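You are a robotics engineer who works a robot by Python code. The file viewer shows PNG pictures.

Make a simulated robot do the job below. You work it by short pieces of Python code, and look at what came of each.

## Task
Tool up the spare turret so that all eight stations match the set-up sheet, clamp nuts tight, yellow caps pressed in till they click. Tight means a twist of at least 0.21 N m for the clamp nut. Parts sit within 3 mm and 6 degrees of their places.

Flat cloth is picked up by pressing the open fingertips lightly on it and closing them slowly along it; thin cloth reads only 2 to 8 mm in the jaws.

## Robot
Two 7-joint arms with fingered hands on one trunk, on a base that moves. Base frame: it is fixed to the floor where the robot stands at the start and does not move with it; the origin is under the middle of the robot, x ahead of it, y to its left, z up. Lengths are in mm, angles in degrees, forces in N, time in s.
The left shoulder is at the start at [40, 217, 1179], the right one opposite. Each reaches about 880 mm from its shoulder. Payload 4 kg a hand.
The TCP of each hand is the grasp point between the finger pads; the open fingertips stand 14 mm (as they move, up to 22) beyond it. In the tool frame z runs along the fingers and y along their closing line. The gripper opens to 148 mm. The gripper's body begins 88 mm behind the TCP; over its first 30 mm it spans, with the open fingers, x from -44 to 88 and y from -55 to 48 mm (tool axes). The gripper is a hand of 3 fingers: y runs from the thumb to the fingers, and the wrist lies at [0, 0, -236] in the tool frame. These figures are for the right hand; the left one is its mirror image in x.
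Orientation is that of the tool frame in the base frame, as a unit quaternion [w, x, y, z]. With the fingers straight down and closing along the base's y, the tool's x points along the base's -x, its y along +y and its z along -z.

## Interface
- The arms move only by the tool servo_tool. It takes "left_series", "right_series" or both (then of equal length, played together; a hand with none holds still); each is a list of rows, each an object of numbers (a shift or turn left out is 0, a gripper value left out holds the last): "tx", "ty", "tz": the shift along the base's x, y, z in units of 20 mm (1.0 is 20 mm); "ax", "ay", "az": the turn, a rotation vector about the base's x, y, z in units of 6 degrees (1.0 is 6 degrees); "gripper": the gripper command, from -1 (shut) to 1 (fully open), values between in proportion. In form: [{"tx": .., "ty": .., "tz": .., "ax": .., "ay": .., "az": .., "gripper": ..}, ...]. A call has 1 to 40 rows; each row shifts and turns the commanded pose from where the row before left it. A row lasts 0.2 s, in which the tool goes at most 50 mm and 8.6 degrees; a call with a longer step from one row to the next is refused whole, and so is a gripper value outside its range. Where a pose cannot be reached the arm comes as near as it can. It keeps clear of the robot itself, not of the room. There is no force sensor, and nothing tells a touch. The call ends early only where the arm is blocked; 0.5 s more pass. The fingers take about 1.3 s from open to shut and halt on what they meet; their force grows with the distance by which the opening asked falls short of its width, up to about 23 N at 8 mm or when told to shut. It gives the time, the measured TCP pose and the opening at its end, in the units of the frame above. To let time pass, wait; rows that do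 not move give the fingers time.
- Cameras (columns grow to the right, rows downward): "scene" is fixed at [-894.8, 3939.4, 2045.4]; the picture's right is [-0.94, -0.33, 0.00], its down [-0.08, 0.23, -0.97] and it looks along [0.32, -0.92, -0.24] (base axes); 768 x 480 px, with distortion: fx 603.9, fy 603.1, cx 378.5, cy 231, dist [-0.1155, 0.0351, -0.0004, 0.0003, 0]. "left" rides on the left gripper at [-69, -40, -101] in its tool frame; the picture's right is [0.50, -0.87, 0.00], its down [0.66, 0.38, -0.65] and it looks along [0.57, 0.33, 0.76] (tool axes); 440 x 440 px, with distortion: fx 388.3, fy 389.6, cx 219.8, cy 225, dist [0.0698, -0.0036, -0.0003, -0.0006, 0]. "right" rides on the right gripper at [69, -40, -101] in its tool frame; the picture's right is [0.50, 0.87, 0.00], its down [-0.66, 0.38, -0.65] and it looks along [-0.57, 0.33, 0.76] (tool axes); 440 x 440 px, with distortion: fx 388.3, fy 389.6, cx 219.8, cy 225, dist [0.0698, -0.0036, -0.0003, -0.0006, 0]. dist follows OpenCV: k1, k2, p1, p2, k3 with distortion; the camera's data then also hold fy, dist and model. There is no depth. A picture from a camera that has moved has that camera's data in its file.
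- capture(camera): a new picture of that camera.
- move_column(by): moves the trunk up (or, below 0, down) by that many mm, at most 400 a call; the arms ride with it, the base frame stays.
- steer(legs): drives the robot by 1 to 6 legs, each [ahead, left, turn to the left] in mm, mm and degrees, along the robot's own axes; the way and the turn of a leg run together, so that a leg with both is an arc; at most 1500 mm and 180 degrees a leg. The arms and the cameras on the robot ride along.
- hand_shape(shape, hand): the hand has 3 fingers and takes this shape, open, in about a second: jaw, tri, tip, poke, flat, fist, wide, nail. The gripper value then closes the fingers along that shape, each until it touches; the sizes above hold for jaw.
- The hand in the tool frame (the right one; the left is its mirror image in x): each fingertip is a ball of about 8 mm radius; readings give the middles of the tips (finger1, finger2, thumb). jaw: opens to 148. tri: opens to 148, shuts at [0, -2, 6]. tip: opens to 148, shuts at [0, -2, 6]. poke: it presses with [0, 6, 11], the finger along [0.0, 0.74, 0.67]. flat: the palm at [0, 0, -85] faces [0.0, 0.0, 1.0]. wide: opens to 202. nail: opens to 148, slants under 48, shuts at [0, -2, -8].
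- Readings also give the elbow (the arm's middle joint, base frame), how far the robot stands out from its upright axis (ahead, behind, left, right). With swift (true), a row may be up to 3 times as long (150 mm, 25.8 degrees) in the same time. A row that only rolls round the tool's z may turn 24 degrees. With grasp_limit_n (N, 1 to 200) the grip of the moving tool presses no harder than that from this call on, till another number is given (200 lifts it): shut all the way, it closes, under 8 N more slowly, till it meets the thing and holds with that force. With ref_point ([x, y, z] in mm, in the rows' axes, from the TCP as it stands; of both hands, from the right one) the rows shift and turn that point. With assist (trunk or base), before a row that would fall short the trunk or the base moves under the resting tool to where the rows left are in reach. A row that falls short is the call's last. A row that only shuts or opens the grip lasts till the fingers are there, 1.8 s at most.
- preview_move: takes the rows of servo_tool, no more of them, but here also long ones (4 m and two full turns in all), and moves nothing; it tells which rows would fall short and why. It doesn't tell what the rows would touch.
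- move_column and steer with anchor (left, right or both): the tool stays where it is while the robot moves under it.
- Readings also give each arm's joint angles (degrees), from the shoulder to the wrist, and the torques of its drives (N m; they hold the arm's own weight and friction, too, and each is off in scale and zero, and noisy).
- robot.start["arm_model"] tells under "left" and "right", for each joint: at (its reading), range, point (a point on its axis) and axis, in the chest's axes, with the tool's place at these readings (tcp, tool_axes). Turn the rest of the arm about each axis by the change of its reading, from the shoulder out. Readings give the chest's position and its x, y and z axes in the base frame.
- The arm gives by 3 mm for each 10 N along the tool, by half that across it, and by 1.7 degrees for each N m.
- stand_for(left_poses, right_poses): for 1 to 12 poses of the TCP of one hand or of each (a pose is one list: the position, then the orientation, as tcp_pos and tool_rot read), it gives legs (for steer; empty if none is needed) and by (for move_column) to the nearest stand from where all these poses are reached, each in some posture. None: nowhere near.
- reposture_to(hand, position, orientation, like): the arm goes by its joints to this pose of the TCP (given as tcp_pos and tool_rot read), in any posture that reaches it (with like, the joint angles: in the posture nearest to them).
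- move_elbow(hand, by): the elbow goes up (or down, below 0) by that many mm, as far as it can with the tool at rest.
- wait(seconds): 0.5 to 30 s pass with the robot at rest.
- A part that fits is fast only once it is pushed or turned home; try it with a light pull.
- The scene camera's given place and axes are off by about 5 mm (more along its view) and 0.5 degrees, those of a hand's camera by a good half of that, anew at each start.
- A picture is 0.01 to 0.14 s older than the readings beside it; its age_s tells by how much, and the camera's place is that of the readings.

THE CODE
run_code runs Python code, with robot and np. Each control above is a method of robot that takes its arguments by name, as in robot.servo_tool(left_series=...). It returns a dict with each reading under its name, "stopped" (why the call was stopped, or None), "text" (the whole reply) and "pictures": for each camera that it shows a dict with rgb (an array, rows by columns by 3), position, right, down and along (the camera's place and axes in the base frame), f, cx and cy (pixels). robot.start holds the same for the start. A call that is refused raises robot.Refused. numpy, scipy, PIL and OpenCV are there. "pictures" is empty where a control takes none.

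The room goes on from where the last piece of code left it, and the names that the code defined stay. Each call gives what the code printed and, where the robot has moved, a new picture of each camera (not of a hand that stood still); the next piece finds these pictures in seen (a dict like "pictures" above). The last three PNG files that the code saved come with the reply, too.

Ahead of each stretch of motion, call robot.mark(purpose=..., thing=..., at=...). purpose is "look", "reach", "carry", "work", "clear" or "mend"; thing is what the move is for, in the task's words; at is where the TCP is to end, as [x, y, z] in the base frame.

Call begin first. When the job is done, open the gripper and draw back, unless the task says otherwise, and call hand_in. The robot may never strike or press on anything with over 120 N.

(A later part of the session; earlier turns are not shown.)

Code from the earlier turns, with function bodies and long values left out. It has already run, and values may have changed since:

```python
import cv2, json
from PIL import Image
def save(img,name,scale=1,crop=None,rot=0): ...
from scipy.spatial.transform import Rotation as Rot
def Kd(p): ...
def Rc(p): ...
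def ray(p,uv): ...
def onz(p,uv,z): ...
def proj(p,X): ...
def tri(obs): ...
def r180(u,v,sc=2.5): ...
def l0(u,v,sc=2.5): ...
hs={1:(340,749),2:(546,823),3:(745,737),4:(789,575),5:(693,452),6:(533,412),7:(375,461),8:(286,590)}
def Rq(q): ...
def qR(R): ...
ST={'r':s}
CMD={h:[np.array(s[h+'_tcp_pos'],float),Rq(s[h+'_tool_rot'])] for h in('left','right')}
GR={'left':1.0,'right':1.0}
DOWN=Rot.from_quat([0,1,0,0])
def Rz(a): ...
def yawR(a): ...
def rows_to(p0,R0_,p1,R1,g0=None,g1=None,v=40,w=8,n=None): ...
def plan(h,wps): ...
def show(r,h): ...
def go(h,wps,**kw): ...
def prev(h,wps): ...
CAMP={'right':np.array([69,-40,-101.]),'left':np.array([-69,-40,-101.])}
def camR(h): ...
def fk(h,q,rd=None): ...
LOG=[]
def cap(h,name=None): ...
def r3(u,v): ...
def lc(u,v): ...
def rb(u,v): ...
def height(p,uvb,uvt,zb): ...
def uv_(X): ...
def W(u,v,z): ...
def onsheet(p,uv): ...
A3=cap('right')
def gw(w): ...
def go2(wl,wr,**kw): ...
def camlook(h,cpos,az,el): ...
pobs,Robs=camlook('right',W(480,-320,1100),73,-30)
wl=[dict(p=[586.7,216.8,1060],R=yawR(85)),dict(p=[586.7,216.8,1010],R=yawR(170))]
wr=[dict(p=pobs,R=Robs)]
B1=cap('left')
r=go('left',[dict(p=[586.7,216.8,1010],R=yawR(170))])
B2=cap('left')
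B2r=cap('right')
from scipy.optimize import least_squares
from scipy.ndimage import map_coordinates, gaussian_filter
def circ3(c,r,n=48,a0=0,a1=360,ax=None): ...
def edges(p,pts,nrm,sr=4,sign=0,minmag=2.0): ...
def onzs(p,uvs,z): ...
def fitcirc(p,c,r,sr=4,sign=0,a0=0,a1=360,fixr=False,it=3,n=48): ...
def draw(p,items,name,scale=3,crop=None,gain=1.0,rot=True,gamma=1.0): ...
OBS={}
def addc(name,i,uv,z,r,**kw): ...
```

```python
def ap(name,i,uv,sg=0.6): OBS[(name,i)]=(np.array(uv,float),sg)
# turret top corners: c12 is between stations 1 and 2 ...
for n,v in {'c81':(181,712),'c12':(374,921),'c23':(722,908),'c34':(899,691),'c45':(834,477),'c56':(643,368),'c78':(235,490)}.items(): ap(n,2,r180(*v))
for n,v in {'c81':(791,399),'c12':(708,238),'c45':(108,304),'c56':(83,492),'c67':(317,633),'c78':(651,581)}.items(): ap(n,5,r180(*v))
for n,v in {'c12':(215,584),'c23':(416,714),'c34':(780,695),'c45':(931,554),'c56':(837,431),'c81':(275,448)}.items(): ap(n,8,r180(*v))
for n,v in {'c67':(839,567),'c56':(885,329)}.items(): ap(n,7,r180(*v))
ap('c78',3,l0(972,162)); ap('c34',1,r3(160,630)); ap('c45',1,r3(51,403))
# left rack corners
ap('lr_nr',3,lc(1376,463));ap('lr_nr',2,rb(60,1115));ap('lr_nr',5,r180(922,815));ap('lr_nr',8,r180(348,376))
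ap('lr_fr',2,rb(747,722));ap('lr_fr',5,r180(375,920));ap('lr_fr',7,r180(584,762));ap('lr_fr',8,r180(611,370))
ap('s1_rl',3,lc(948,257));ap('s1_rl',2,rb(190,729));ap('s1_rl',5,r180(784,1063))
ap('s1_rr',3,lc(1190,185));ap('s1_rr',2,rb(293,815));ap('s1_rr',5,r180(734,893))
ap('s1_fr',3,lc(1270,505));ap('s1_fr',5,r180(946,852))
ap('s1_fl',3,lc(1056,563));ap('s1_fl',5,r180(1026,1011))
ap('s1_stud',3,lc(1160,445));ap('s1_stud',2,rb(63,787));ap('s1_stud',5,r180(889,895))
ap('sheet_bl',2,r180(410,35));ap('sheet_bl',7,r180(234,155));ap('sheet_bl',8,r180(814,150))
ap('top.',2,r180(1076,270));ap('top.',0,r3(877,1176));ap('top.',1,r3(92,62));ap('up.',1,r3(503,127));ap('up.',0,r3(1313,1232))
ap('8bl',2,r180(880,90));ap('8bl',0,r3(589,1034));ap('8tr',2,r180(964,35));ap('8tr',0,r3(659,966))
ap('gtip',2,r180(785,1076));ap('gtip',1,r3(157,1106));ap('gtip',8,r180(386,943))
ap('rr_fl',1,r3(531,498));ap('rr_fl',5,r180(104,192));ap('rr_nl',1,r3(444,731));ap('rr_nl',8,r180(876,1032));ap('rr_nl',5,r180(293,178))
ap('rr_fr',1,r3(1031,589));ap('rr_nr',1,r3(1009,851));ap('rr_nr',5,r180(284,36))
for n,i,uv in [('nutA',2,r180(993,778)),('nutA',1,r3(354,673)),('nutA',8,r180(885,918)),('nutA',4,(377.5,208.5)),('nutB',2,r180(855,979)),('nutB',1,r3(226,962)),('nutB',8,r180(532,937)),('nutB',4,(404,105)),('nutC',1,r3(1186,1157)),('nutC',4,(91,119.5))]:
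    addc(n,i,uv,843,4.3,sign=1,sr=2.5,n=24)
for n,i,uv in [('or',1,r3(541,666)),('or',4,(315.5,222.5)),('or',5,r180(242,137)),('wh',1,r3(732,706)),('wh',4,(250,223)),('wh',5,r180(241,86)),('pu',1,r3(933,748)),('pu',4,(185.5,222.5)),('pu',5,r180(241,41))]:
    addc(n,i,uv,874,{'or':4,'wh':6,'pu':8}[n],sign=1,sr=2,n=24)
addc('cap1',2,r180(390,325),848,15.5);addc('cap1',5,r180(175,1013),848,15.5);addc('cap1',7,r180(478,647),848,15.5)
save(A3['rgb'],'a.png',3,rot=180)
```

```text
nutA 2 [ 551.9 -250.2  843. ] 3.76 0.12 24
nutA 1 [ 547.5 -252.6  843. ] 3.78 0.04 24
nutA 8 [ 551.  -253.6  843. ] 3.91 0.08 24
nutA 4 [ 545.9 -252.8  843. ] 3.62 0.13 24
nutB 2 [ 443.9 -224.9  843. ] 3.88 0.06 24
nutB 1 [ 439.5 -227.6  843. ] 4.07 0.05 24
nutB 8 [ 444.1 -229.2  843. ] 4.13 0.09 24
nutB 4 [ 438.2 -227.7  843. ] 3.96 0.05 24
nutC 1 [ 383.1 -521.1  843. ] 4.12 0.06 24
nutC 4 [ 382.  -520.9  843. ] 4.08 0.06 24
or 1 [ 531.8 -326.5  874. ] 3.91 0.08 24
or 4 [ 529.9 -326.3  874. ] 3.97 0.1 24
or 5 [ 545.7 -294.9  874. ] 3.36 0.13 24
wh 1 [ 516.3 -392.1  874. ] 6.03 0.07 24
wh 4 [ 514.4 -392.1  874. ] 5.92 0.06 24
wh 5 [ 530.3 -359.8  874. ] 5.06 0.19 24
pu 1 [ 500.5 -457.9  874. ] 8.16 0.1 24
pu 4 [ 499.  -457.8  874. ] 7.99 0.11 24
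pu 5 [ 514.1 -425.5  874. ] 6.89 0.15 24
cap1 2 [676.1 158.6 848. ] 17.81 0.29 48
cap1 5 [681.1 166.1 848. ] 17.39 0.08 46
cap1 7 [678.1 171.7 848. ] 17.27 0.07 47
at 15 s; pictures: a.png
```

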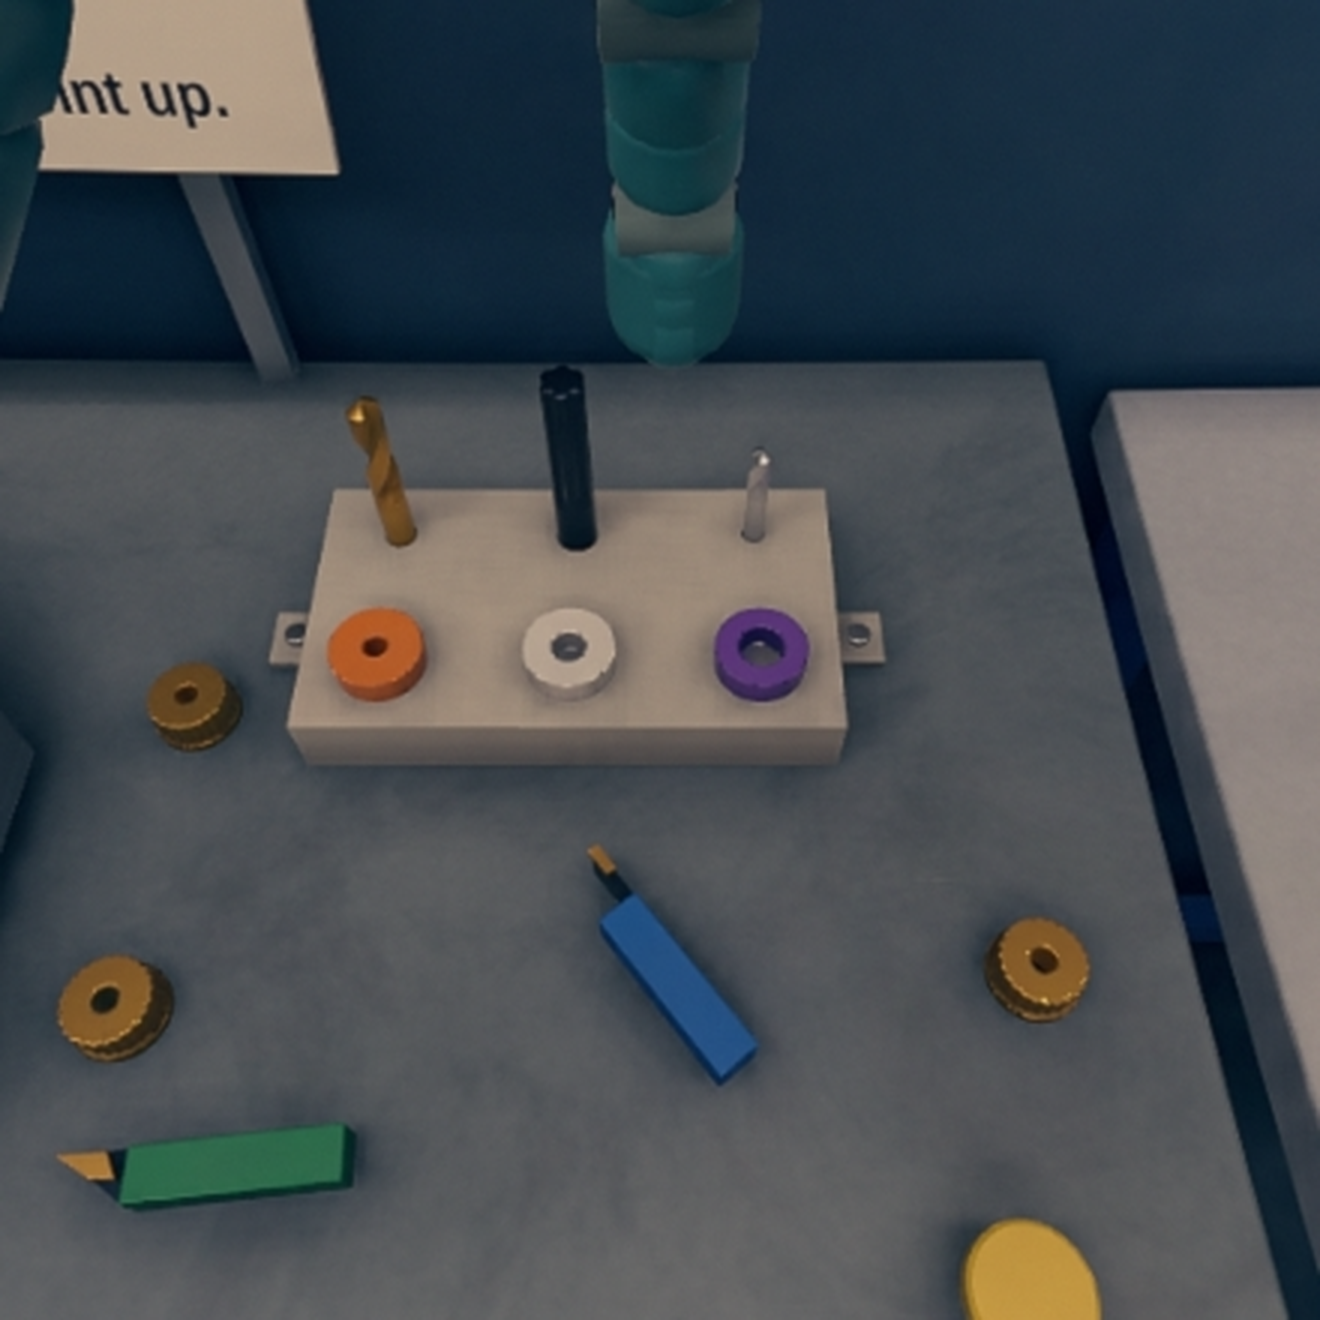

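```python
for n,v in {'rr_fl':(334,490),'rr_fr':(825,489),'rr_nr':(848,727),'rr_nl':(289,727),'up.':(224,113),'gtip':(57,1157),'sheet_br':(339,175),'bt1':(600,926),'bt2':(634,896),'bt3':(757,1046),'bt4':(722,1083),'benchc':(1045,362)}.items(): ap(n,4,r3(*v))
for n,v in {'sheet_br':(603,200),'bt1':(712,998),'bt2':(751,978),'bt3':(852,1169),'bt4':(808,1195),'benchc':(1302,488)}.items(): ap(n,1,r3(*v))
OBS.pop(('rb1',2),None);OBS.pop(('rb2',2),None);OBS.pop(('rb2',3),None);OBS.pop(('cap1',2),None);OBS.pop(('rb1',5),None)
def nomR(h):
    # from the stated geometry
    c,s_=np.cos(np.radians(40.9)),np.sin(np.radians(40.9)); sg=1 if h=='right' else -1
    al=np.array([-sg*np.cos(np.radians(30))*s_,.5*s_,c]); ri=np.array([.5,sg*np.cos(np.radians(30)),0]); return Rot.from_matrix(np.c_[ri,np.cross(al,ri),al])
NOM={h:nomR(h) for h in CAMP}
for i,p in enumerate(LOG):
    print(i,p['h'],np.round((NOM[p['h']].inv()*p['rot'].inv()*Rot.from_matrix(Rc(p))).as_rotvec(degrees=True),2).tolist(),np.round((NOM[p['h']].inv()*p['cmd'][1].inv()*Rot.from_matrix(Rc(p))).as_rotvec(degrees=True),2).tolist())
def handprior(p):
    Rg=Rot.from_matrix(Rc(p))*NOM[p['h']].inv(); pg=p['position']-Rg.apply(CAMP[p['h']])
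    R=Rot.concatenate([Rg,p['rot']]).mean()
    return (pg+p['tcp'])/2,R
def mkcam(p,hp,hR,mount):
    M=(hR*NOM[p['h']]*Rot.from_rotvec(mount[3:],degrees=True)).as_matrix()
    q=dict(p); q['position']=hp+hR.apply(CAMP[p['h']]+mount[:3]); q['right'],q['down'],q['along']=M.T; q['hp']=hp;q['hR']=hR
    return q
def fproj(p,X):
    Xc=(np.atleast_2d(X)-p['position'])@Rc(p); x=Xc[:,0]/Xc[:,2];y=Xc[:,1]/Xc[:,2];k1,k2,p1,p2,k3=p['dist'];r2=x*x+y*y;f=1+k1*r2+k2*r2*r2
    return np.c_[p['f']*(x*f+2*p1*x*y+p2*(r2+2*x*x))+p['cx'],p['fy']*(y*f+p1*(r2+2*y*y)+2*p2*x*y)+p['cy']]
MOUNT={'left':np.zeros(6),'right':np.zeros(6)};PT={};CAM={}
def BA(verbose=True,st=0.6,sr_=0.12,extra=None):
    cnt={}
    for n,i in OBS: cnt.setdefault(n,[]).append(i)
    names=[n for n in cnt if len(cnt[n])>1 and not(n[0]=='h' and len(n)==2)]
    views=sorted({i for n,i in OBS}); pri={i:handprior(LOG[i]) for i in views}
    X0=[PT[n] if n in PT else tri([(LOG[i],OBS[(n,i)][0]) for i in cnt[n]])[0] for n in names]
    x0=np.r_[MOUNT['left'],MOUNT['right'],514,-46,892,112,166.7,np.zeros(6*len(views)),np.ravel(X0)]
    per={i:[n for n in cnt if i in cnt[n] and (n in names or (n[0]=='h' and len(n)==2))] for i in views}
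    def unpack(x):
        m={'left':x[:6],'right':x[6:12]}; t=x[12:17]; d=x[17:17+6*len(views)].reshape(-1,6); X=dict(zip(names,x[17+6*len(views):].reshape(-1,3)))
        for k in range(1,9):
            a=np.radians(t[4]+45*(k-1)); X['h%d'%k]=np.array([t[0]+t[3]*np.cos(a),t[1]+t[3]*np.sin(a),t[2]])
        cams={i:mkcam(LOG[i],pri[i][0]+d[j,:3],Rot.from_rotvec(d[j,3:],degrees=True)*pri[i][1],m[LOG[i]['h']]) for j,i in enumerate(views)}
        return m,t,d,X,cams
    def res(x):
        m,t,d,X,cams=unpack(x); out=[x[:12]/np.tile([3,3,3,.4,.4,.4],2),(d/[st,st,st,sr_,sr_,sr_]).ravel()]
        for i in views:
            if not per[i]: continue
            e=(fproj(cams[i],np.array([X[n] for n in per[i]]))-np.array([OBS[(n,i)][0] for n in per[i]]))/np.array([OBS[(n,i)][1] for n in per[i]])[:,None]
            e=e.ravel(); out.append(np.sign(e)*np.sqrt(2*4*(np.sqrt(1+e*e/4)-1)))
        if extra: out.append(extra(m,X,cams))
        return np.concatenate(out)
    sol=least_squares(res,x0,x_scale='jac',max_nfev=30)
    m,t,d,X,cams=unpack(sol.x); MOUNT.update(m);PT.update(X);CAM.update(cams)
    cov=np.linalg.inv(sol.jac.T@sol.jac);sd=np.sqrt(np.diag(cov))
    print('cost',round(sol.cost,1),len(sol.fun),len(x0));print('mountL',m['left'].round(2).tolist(),sd[:6].round(2).tolist());print('mountR',m['right'].round(2).tolist(),sd[6:12].round(2).tolist());print('turret',t.round(2).tolist(),sd[12:17].round(2).tolist())
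    if verbose:
        for j,i in enumerate(views):
            c=cams[i];print(i,LOG[i]['h'],d[j].round(2).tolist(),'true-read',c['hp']-LOG[i]['tcp'],'true-cmd',c['hp']-LOG[i]['cmd'][0],[(n,(fproj(c,X[n])[0]-OBS[(n,i)][0]).round(1).tolist()) for n in per[i] if np.linalg.norm(fproj(c,X[n])[0]-OBS[(n,i)][0])>2.5*OBS[(n,i)][1]])
    return t
T=BA()
for n in PT: print(n,PT[n],uv_(PT[n]))
```

```text
0 right [0.01, -0.09, 0.07] [0.3, -0.02, 0.14]
1 right [0.1, 0.0, 0.12] [0.03, 0.24, -0.02]
2 right [0.01, -0.03, -0.08] [0.01, -0.03, -0.08]
3 left [-0.01, 0.09, 0.02] [-0.01, 0.09, 0.02]
4 right [0.11, -0.03, 0.11] [0.11, -0.03, 0.11]
5 left [0.01, 0.2, 0.01] [0.01, -0.11, -0.19]
6 right [0.06, 0.03, -0.06] [0.22, 0.13, -0.07]
7 left [0.11, 0.03, 0.09] [0.14, 0.3, 0.16]
8 right [0.06, 0.03, -0.05] [0.22, 0.13, -0.06]
cost 36.3 334 185
mountL [-2.96, 4.43, -2.93, 0.16, 0.16, 0.01] [0.63, 0.63, 1.52, 0.12, 0.11, 0.11]
mountR [-0.58, 3.84, 1.81, 0.25, -0.02, 0.36] [0.88, 0.8, 1.43, 0.1, 0.11, 0.09]
turret [513.75, -43.5, 888.35, 112.01, 166.4] [0.45, 0.45, 1.42, 0.17, 0.09]
0 right [0.01, -0.24, 0.15, -0.06, -0.02, -0.02] true-read [-0.8 -0.1 -0.5] true-cmd [-2.3  1.8 -2.2] []
1 right [0.04, 0.21, -0.34, -0.02, 0.03, -0.02] true-read [-0.8  0.8 -1.1] true-cmd [-0.1  1.4 -1.4] []
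2 right [-0.27, 0.58, -0.09, 0.04, 0.07, 0.04] true-read [-0.1  1.6 -1.4] true-cmd [-0.1  1.6 -1.4] []
3 left [-0.31, -0.1, -0.11, -0.01, 0.01, -0.02] true-read [-0.8  0.2 -0.8] true-cmd [-0.8  0.2 -0.8] []
4 right [0.07, -0.13, 0.18, 0.01, -0.02, -0.0] true-read [-0.3  0.2 -0.1] true-cmd [-0.3  0.2 -0.1] []
5 left [0.18, 0.52, 0.16, -0.03, -0.04, 0.08] true-read [-0.8  1.1  1.1] true-cmd [-1.6  1.7  1.2] []
7 left [-0.01, -0.51, 0.07, -0.01, 0.05, -0.04] true-read [-0.6 -1.   0.1] true-cmd [-1.3  1.   1.3] []
8 right [0.3, -0.33, -0.03, 0.01, 0.03, -0.06] true-read [-0.6  0.8 -0.6] true-cmd [-0.3  0.7 -1. ] []
rb1 [588.3 221.1 896.3] [521.6 350.5 896.3]
rb1i [588.1 221.3 895.6] [521.4 350.7 895.6]
c81 [388.3  49.7 888. ] [366.5 137.7 888. ]
c12 [359.  -67.9 888.2] [365.   16.5 888.2]
c23 [ 421.3 -170.   887.9] [449.1 -68.5 887.9]
c34 [ 537.8 -198.1  888.6] [568.9 -69.1 888.6]
c45 [ 640.1 -136.1  888.8] [654.2  14.8 888.8]
c56 [668.3 -18.9 888.2] [654.7 135.4 888.2]
c78 [490.1 111.9 889.3] [451.2 221.7 889.3]
c67 [605.3  85.  890.8] [569.5 222.  890.8]
lr_nr [443.1 215.5 860.6] [381.7 311.6 860.6]
lr_fr [617.3 173.1 860.4] [561.  310.5 860.4]
s1_rl [531.8 260.2 883.7] [457.6 375.6 883.7]
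s1_rr [520.9 218.4 883.7] [456.7 332.3 883.7]
s1_fr [457.8 233.5 883.9] [391.8 332.6 883.9]
s1_fl [467.1 275.4 883.4] [391.2 375.5 883.4]
s1_stud [490.5 241.1 904.4] [421.9 347.5 904.4]
sheet_bl [752.1 176.2 989.4] [691.4 344.5 989.4]
top. [ 665.5 -194.7 1007.1] [ 692.4  -36.4 1007.1]
up. [ 635.8 -320.  1006.4] [ 692.4 -165.1 1006.4]
8bl [ 697.5 -100.1 1042.4] [ 701.8   63.  1042.4]
8tr [ 697.3 -125.  1067.1] [ 707.3   38.8 1067.1]
gtip [ 400.2 -210.1  834. ] [ 437.8 -112.4  834. ]
rr_fl [ 628.2 -312.6  848.5] [ 683.3 -159.7  848.5]
rr_nl [ 521.7 -287.1  848.1] [ 573.7 -159.4  848.1]
rr_fr [ 578.5 -505.5  852.9] [ 679.3 -358.9  852.9]
rr_nr [ 474.8 -481.2  848.6] [ 572.8 -359.1  848.6]
nutA [ 553.4 -248.3  834.2] [ 595.7 -114.3  834.2]
nutB [ 443.9 -222.1  834.2] [ 483.1 -114.   834.2]
nutC [ 384.5 -519.6  836.2] [ 493.8 -417.2  836.2]
or [ 540.6 -322.5  859.9] [ 600.3 -189.5  859.9]
wh [ 524.4 -390.5  859.8] [ 600.2 -259.4  859.8]
pu [ 507.6 -458.2  860.1] [ 599.4 -329.2  860.1]
cap1 [680.9 165.2 840.1] [624.6 317.4 840.1]
sheet_br [ 634.6 -347.8  983. ] [ 697.5 -192.5  983. ]
bt1 [ 435.3 -381.8  817.6] [ 511.5 -271.4  817.6]
bt2 [ 437.9 -394.6  831.7] [ 516.9 -283.3  831.7]
bt3 [ 382.2 -423.   824.8] [ 469.3 -323.7  824.8]
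bt4 [ 377.4 -410.7  808. ] [ 461.7 -312.9  808. ]
benchc [ 654.7 -642.   818.5] [ 784.8 -474.2  818.5]
h1 [404.9 -17.2 888.4] [398.   76.4 888.4]
h2 [ 418.1 -101.9  888.4] [430.4  -2.9 888.4]
h3 [ 487.4 -152.4  888.4] [509.4 -36.2 888.4]
h4 [ 572.1 -139.1  888.4] [588.8  -3.8 888.4]
h5 [622.6 -69.8 888.4] [622.   75.3 888.4]
h6 [609.4  14.9 888.4] [589.6 154.6 888.4]
h7 [540.1  65.4 888.4] [510.6 187.9 888.4]
h8 [455.4  52.1 888.4] [431.2 155.5 888.4]
at 15 s; pictures: none, as the robot has not moved
```

```python
def cc(p):
    hp,hR=handprior(p); return mkcam(p,hp,hR,MOUNT[p['h']])
r=go('left',[dict(p=[589.2,220.2,935],g=gw(72),ramp=True,v=25)])
B3=cap('left');B3r=cap('right');print(r['left_fingertips'])
c=cc(B3);f=fitcirc(c,PT['rb1'],23);print(f['c'],f['r'],f['res'])
f2=fitcirc(c,PT['rb1'],12.5,sign=1);print(f2['c'],f2['r'],f2['res'])
draw(c,[('c',proj(c,circ3(PT['rb1'],23)),(255,0,0)),('p',proj(c,c['hp']+c['hR'].apply(B3['tips'])),(255,255,0))],'a.png',2.5,gain=1.5)
_=draw(CAM[8]|{'rgb':B3r['rgb']},[('p',proj(CAM[8],c['hp']+c['hR'].apply(B3['tips'])),(255,255,0))],'b.png',6,crop=(140,270,300,440),gain=1.5)
```

```text
left t 15.9 pos [589.3 220.9 935.7] err [0.1 0.7 0.7] roterr [ 0.2 -0.1  0. ] w 88.2 stop None
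   J [82.4, 52.3, -80.2, 108.2, -132.9, 116.9, 109.4] T [13.37, 0.27, 7.39, 0.99, -0.12, -0.14, 0.1]
cap 9 left cam-in-read [ -68.6  -38.7 -101.6] cam-in-cmd [ -68.8  -38.9 -102.3]
cap 10 right cam-in-read [ 69.2 -37.2 -99.6] cam-in-cmd [ 68.7 -37.6 -99.4]
[[-41.3, 23.8, 6.2], [41.6, 24.3, 6.4], [0.1, -52.9, 6.3]]
[589.5 220.9 896.3] 23.836125243546338 0.04997024223199631
[589.1 221.2 896.3] 12.818228695575568 0.08558391092263484
at 16 s; pictures: scene, left, a.png, b.png
```

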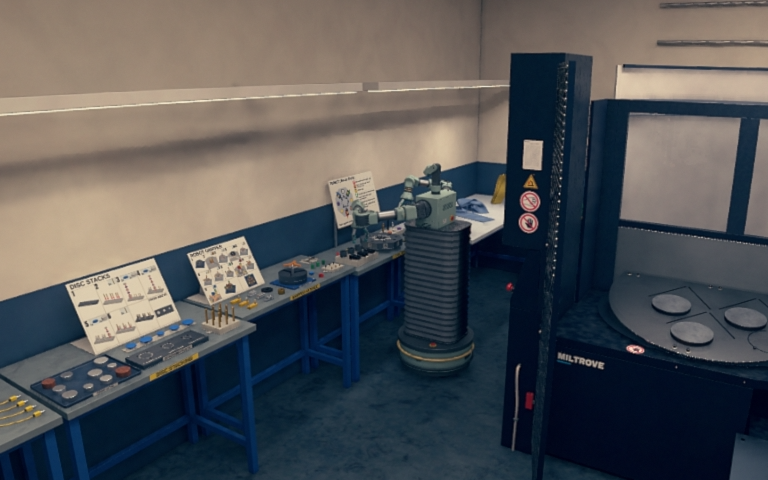

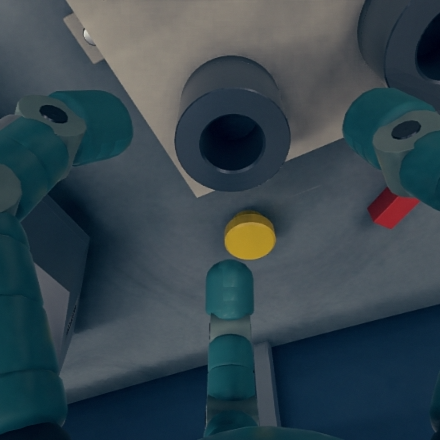

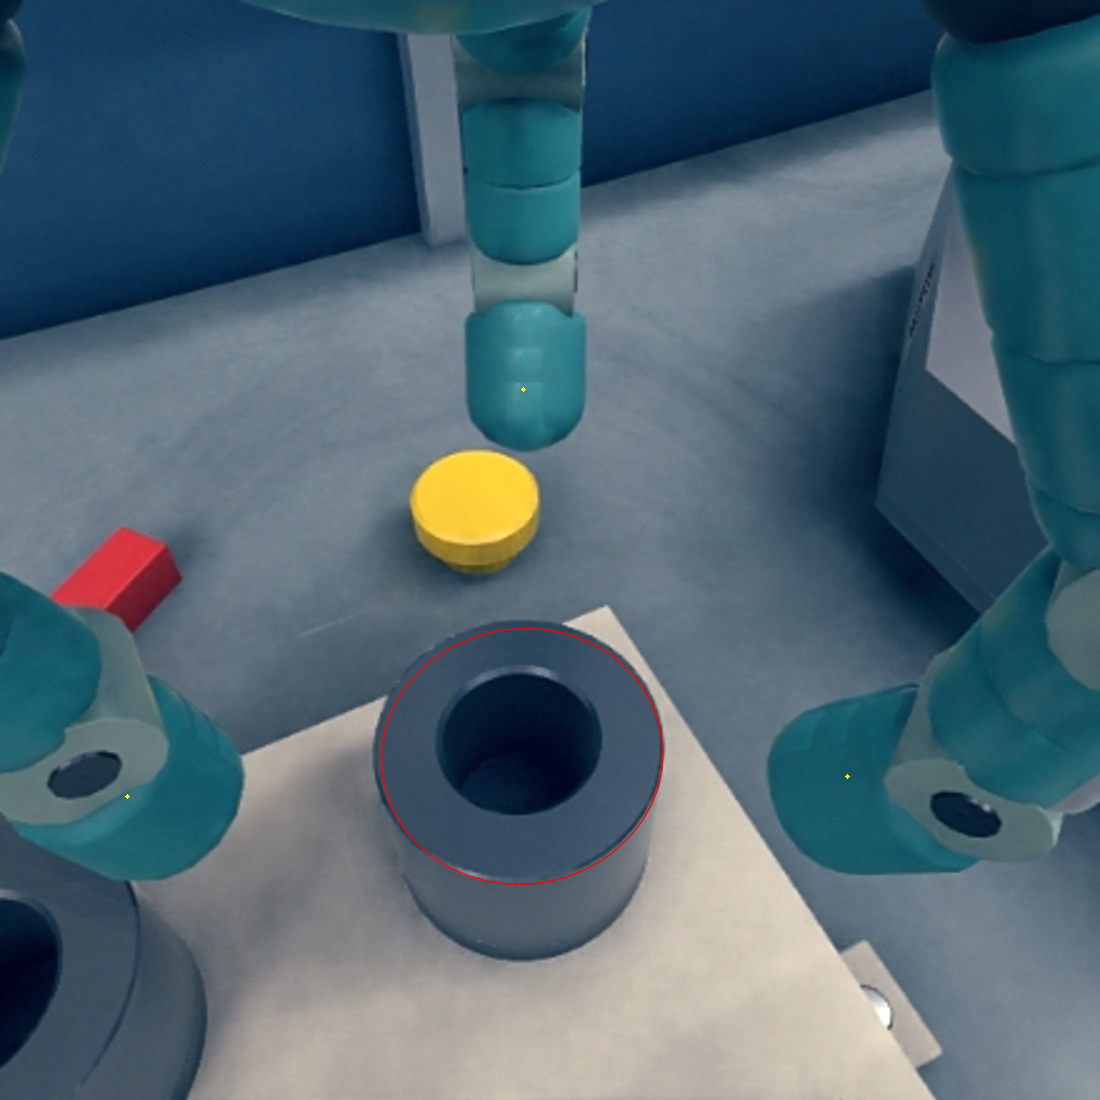

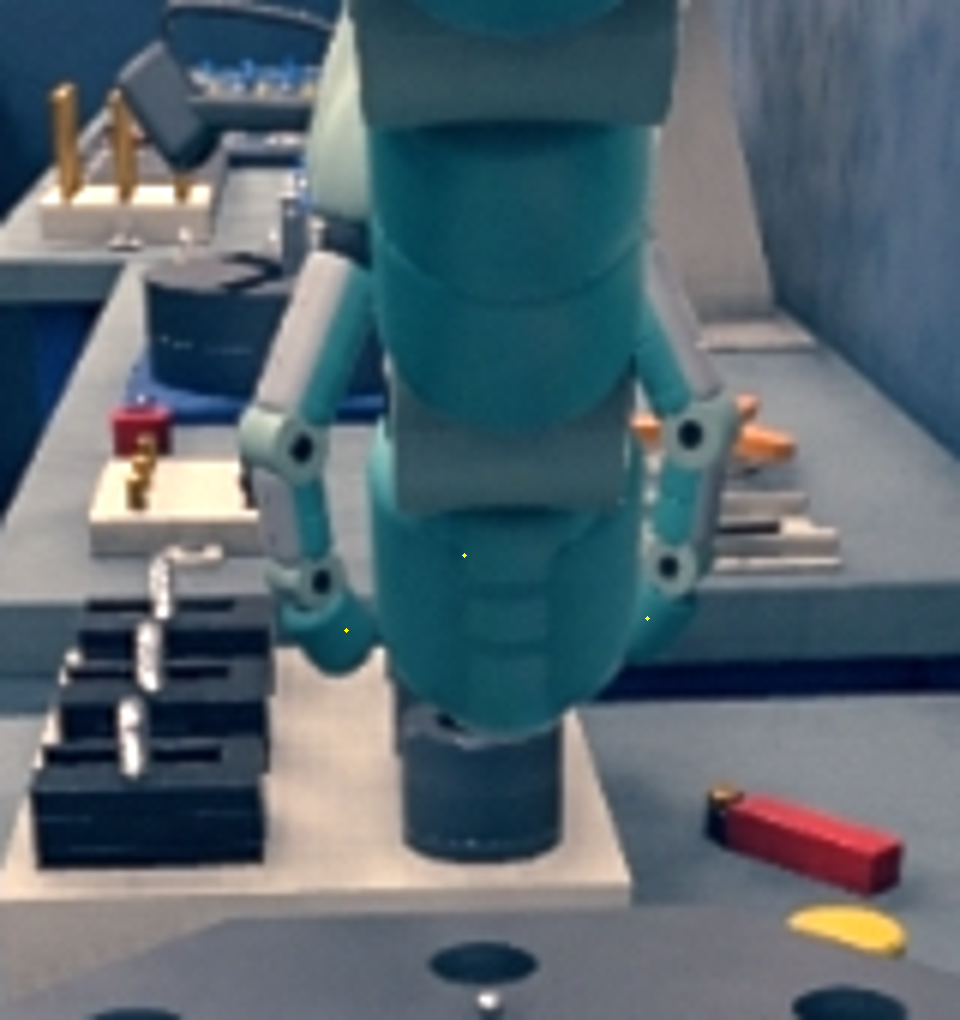

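```python
c_=robot.capture(camera='left');print(c_.keys());print(c_['text'])
```

```text
dict_keys(['stopped', 'text', 'taken', 'pictures'])
taken
at 16 s; pictures: none, as the robot has not moved
```

```python
c_=robot.preview_move(left_series=[dict(tz=-0.1)]);print(c_.keys(),c_['text'])
r=go('left',[dict(p=[589.0,220.4,890],v=15)]);print(r['left_fingertips'])
B4=cap('left')
r=go('left',[dict(g=-1)]);print(r['left_fingertips'])
B5=cap('left');B5r=cap('right')
_=draw(B4,[],'a.png',2.5,gain=1.5);_=draw(B5,[],'b.png',2.5,gain=1.5)
```

```text
dict_keys(['stopped', 'text', 'every row is in reach', 'left fingertips at the last pose, as now bent (base frame)', 'pictures']) every row is in reach
left fingertips at the last pose, as now bent (base frame): [[546.0, 205.0, 928.0], [623.0, 192.0, 928.0], [597.0, 267.0, 928.0]]
left t 17.4 pos [588.  221.3 891.5] err [-1.   0.9  1.5] roterr [ 0.2 -0.1  0. ] w 71.4 stop None
   J [76.5, 52.0, -80.3, 107.4, -135.0, 111.7, 111.4] T [13.58, 0.35, 6.8, 1.72, -0.07, -0.17, 0.1]
[[-37.8, 22.5, 6.1], [38.0, 22.8, 6.6], [-0.1, -43.9, 5.8]]
cap 11 left cam-in-read [ -68.4  -39.8 -101. ] cam-in-cmd [ -69.7  -40.1 -102.6]
left t 20.0 pos [589.8 221.9 890.3] err [0.8 1.5 0.3] roterr [ 0.2 -0.1  0. ] w 43.8 stop None
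   J [76.5, 52.1, -80.3, 107.4, -135.0, 111.6, 111.3] T [16.01, 1.58, 8.45, 1.61, 0.0, -0.11, 0.04]
[[-23.7, 13.7, 4.8], [24.5, 15.3, 4.9], [-0.3, -29.1, 4.4]]
cap 12 left cam-in-read [ -69.3  -39.  -100.7] cam-in-cmd [ -68.9  -40.1 -101. ]
cap 13 right cam-in-read [ 69.  -37.1 -99.5] cam-in-cmd [ 68.5 -37.8 -99.3]
at 20 s; pictures: scene, left, a.png, b.png
```

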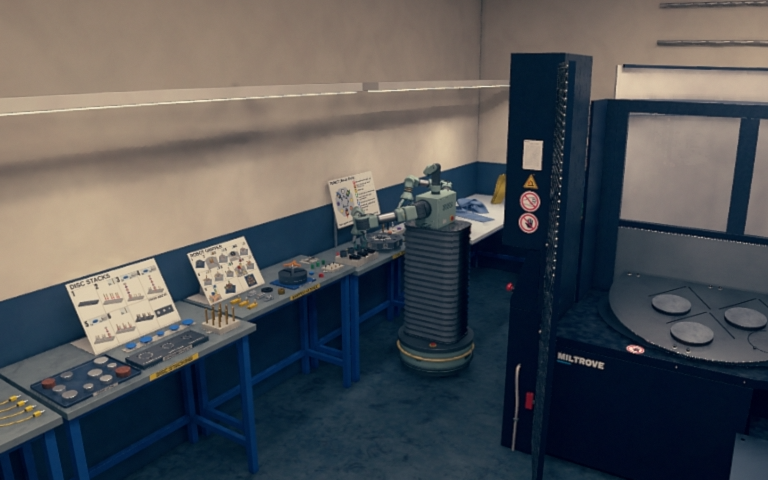

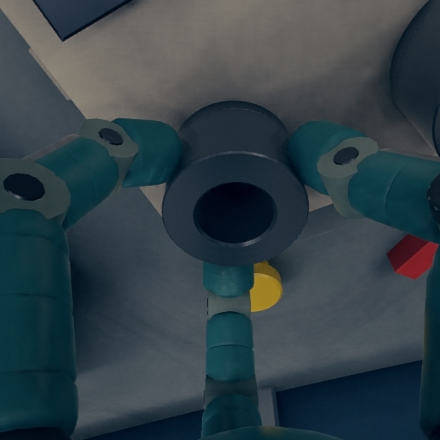

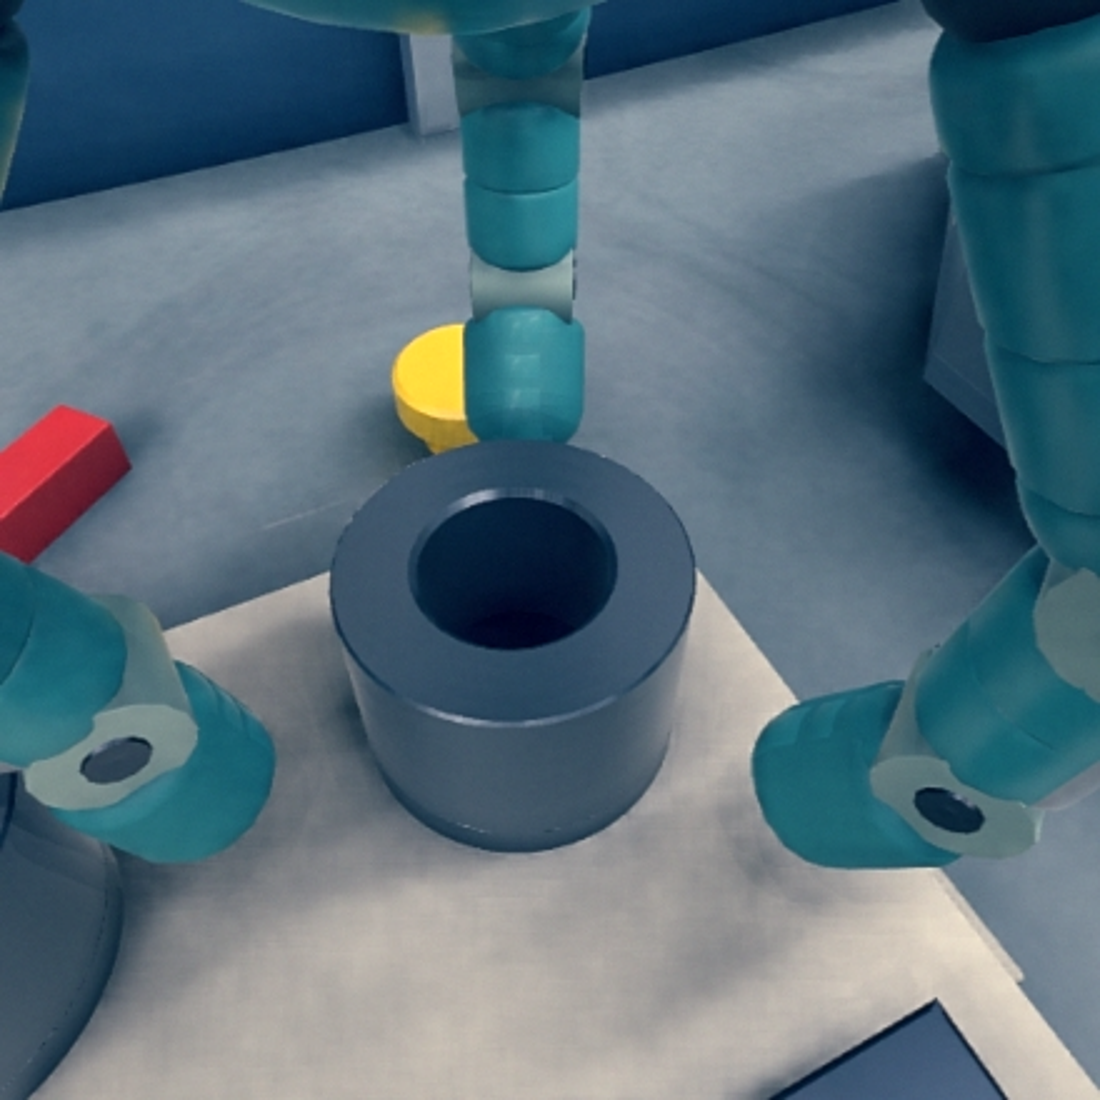

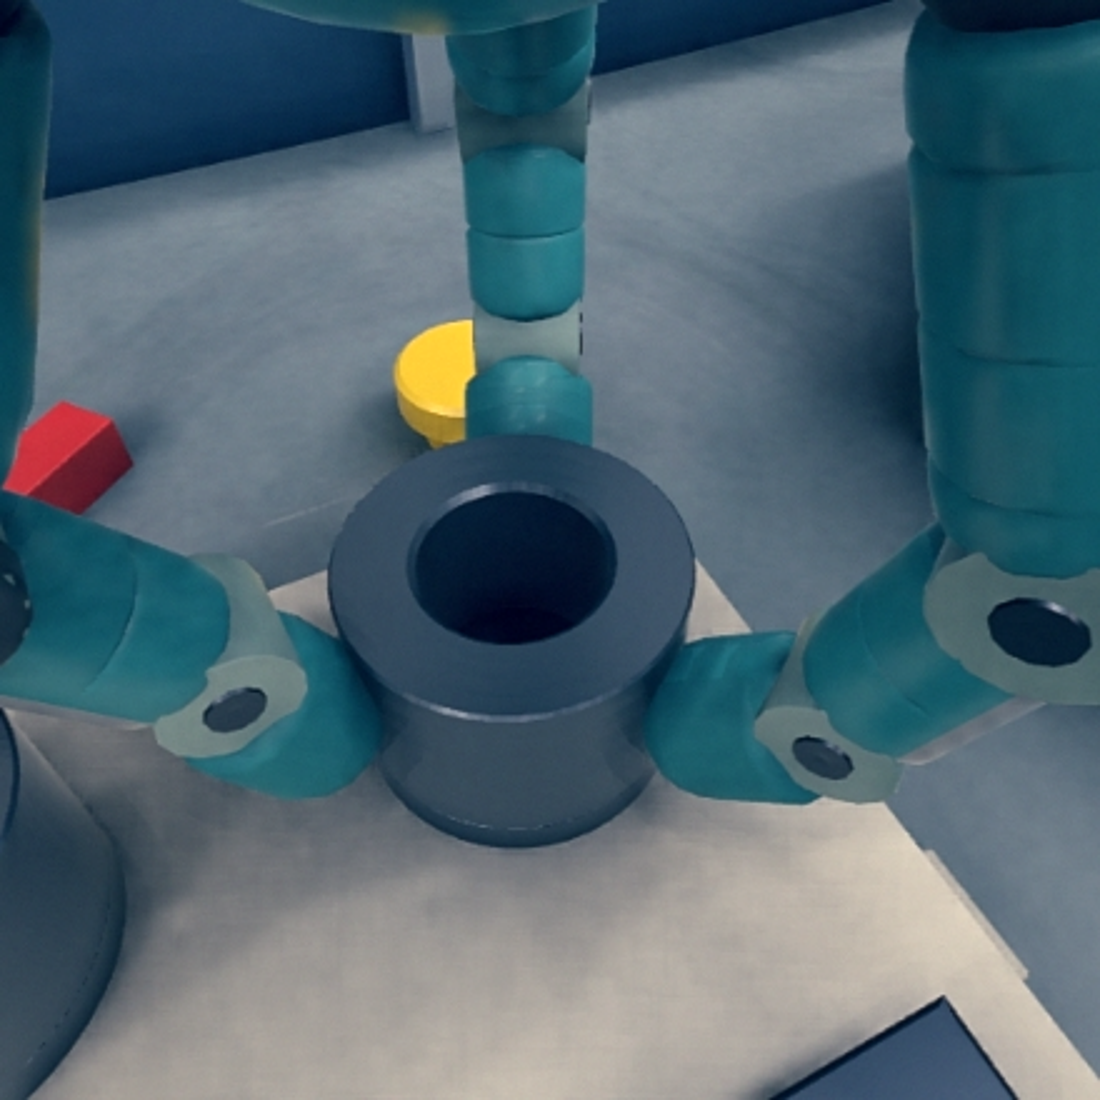

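```python
robot.mark(purpose='carry',thing='round block to station 5',at=[623,-70,918])
r=go('left',[dict(p=[589.0,220.4,930],v=10),dict(p=[589.0,220.4,975],v=23)]);print(r['left_fingertips'])
B6=cap('left');B6r=cap('right')
_=draw(B6,[],'a.png',2.5,gain=1.5);_=draw(B6r,[],'b.png',6,crop=(140,270,300,440),gain=1.5)
```

```text
left t 22.4 pos [588.6 222.5 977.7] err [-0.4  2.1  2.7] roterr [ 0.2 -0.1  0. ] w 43.6 stop None
   J [87.7, 52.4, -79.9, 108.0, -131.2, 121.9, 106.7] T [15.69, -0.04, 8.94, 0.93, -0.1, -0.16, 0.11]
[[-22.9, 13.7, 4.9], [24.4, 14.2, 5.5], [-0.3, -29.1, 4.4]]
cap 14 left cam-in-read [ -69.   -39.5 -100.8] cam-in-cmd [ -69.9  -41.1 -103.5]
cap 15 right cam-in-read [ 69.  -37.1 -99.5] cam-in-cmd [ 68.1 -37.8 -98.8]
at 22 s; pictures: scene, left, a.png, b.png
```

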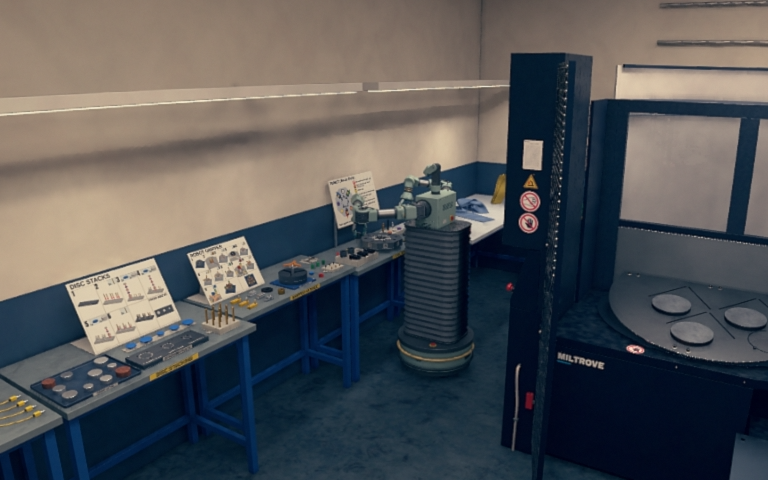

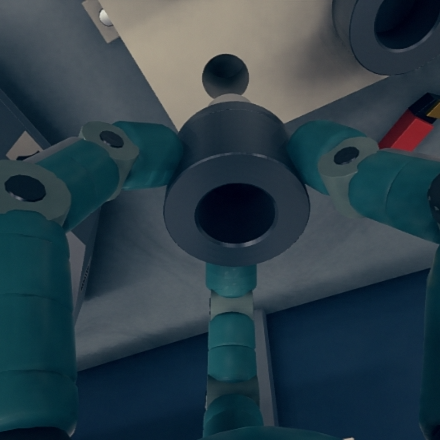

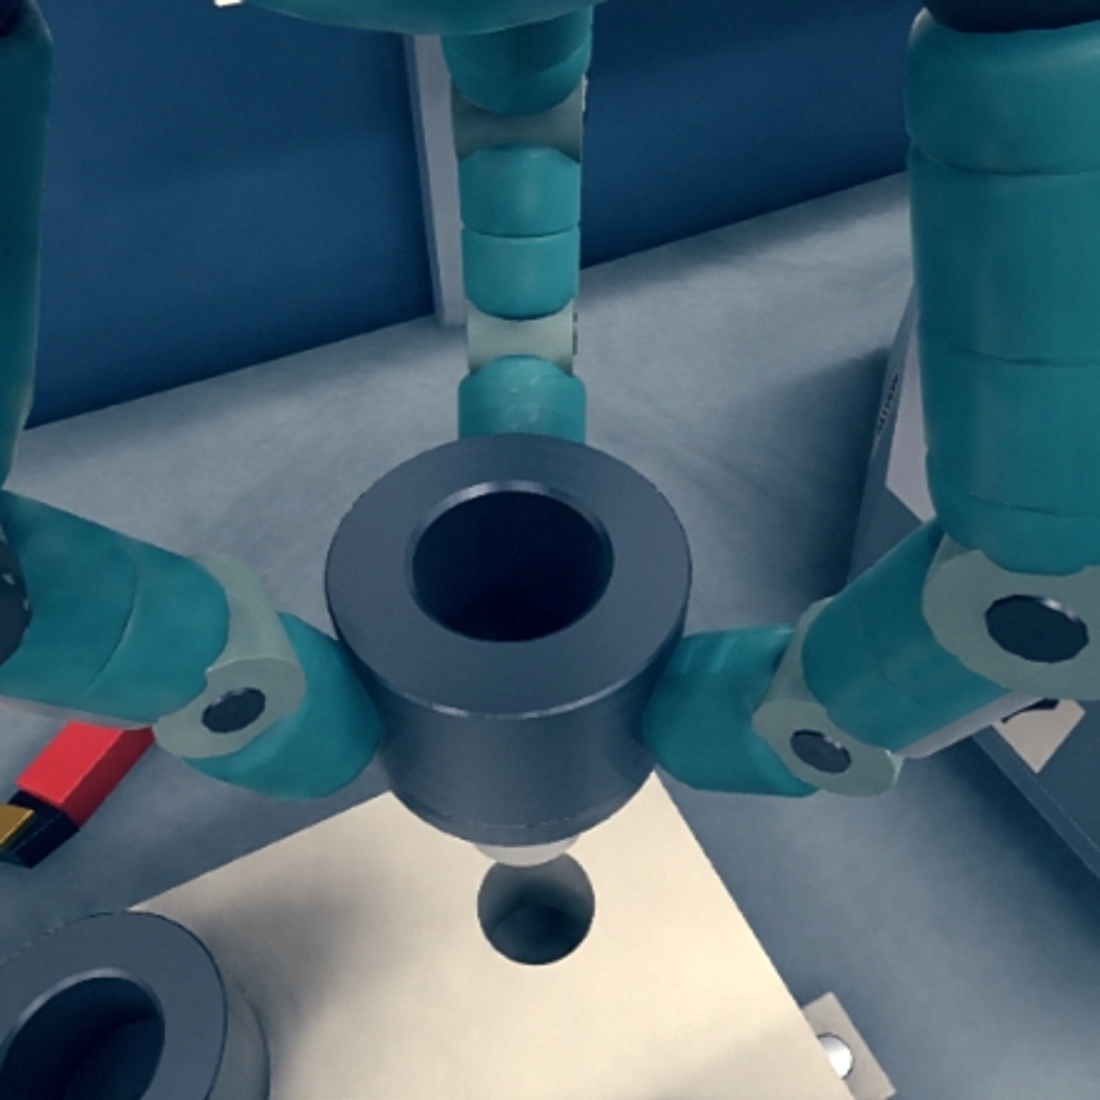

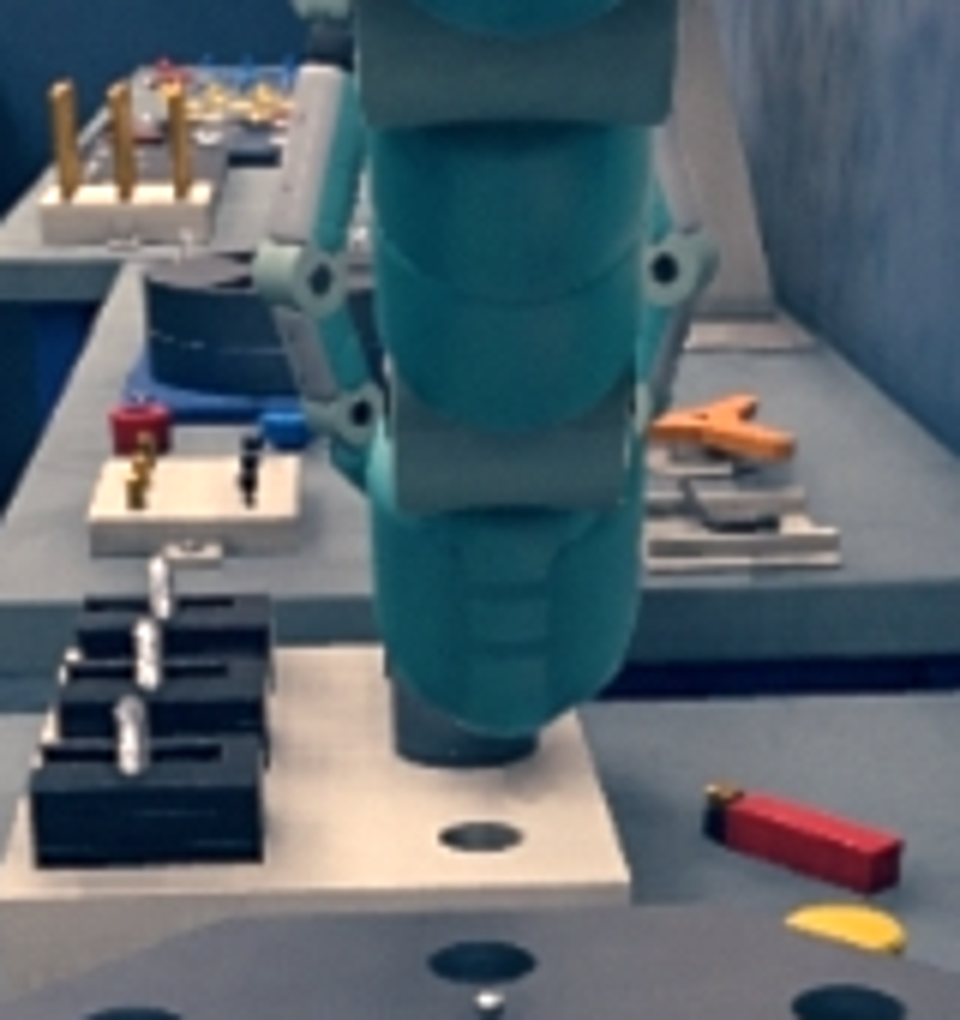

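```python
c=cc(B6);top=c['hp']+[0,0,5.5]
f=fitcirc(c,top,23.5);print(f['c'],f['r'],f['res'],c['hR'].inv().apply(f['c']-c['hp']))
for L in (20,25,30,35):
    q=proj(c,circ3(f['c']-[0,0,36+L],11.5));print(L,q[:,1].min(),r180(526,865))
f=fitcirc(c,onz(c,r180(536,907),860),12);print(f['c'],f['r'],f['res'])
OFF={'left':np.array([-0.7,1.3,1.2]),'right':np.array([-0.3,0.7,-1.0])}
def st(k): return PT['h%d'%k].copy()
tg=st(5)+[0,0,80]-OFF['left']
_=prev('left',[dict(p=tg,R=yawR(165))])
```

```text
[589.4 222.3 982.9] 23.833230398948114 0.04193197327578524 [ 0.9 -0.  -5.5]
20 108.72773549109654 (229.1, 93.5)
25 103.63912188319635 (229.1, 93.5)
30 98.7700778127969 (229.1, 93.5)
35 94.10644150217772 (229.1, 93.5)
[589.2 220.7 860. ] 13.169336493530452 0.04232786469577299
8 every row is in reach
left fingertips at the last pose, as now bent (base frame): [[597.0, -77.0, 963.0], [643.0, -90.0, 962.0], [630.0, -42.0, 964.0]]
at 22 s; pictures: scene
```

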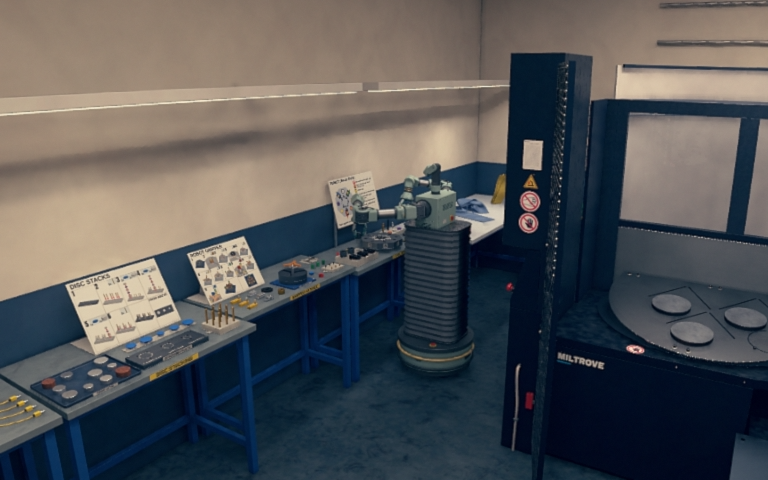

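```python
r=go('left',[dict(p=tg,R=yawR(170),v=38)]);print(r['left_fingertips'])
B7=cap('left');B7r=cap('right')
_=draw(B7,[],'a.png',2.5,gain=1.5);_=draw(B7r,[],'b.png',6,crop=(40,200,200,370),gain=1.5)
```

```text
left t 24.7 pos [620.5 -70.1 968.3] err [-2.8  1.   1.1] roterr [ 0.1 -0.   0.1] w 43.6 stop None
   J [88.9, 7.0, -82.2, 68.8, -134.6, 119.3, 114.2] T [21.36, -1.67, 8.28, 1.49, -0.14, -0.14, 0.13]
[[-22.9, 13.7, 4.9], [24.3, 15.0, 4.7], [-0.3, -29.1, 4.4]]
cap 16 left cam-in-read [ -68.6  -40.  -101.9] cam-in-cmd [ -71.6  -40.2 -103.1]
cap 17 right cam-in-read [ 69.  -37.1 -99.5] cam-in-cmd [ 68.1 -37.7 -99. ]
at 25 s; pictures: scene, left, a.png, b.png
```

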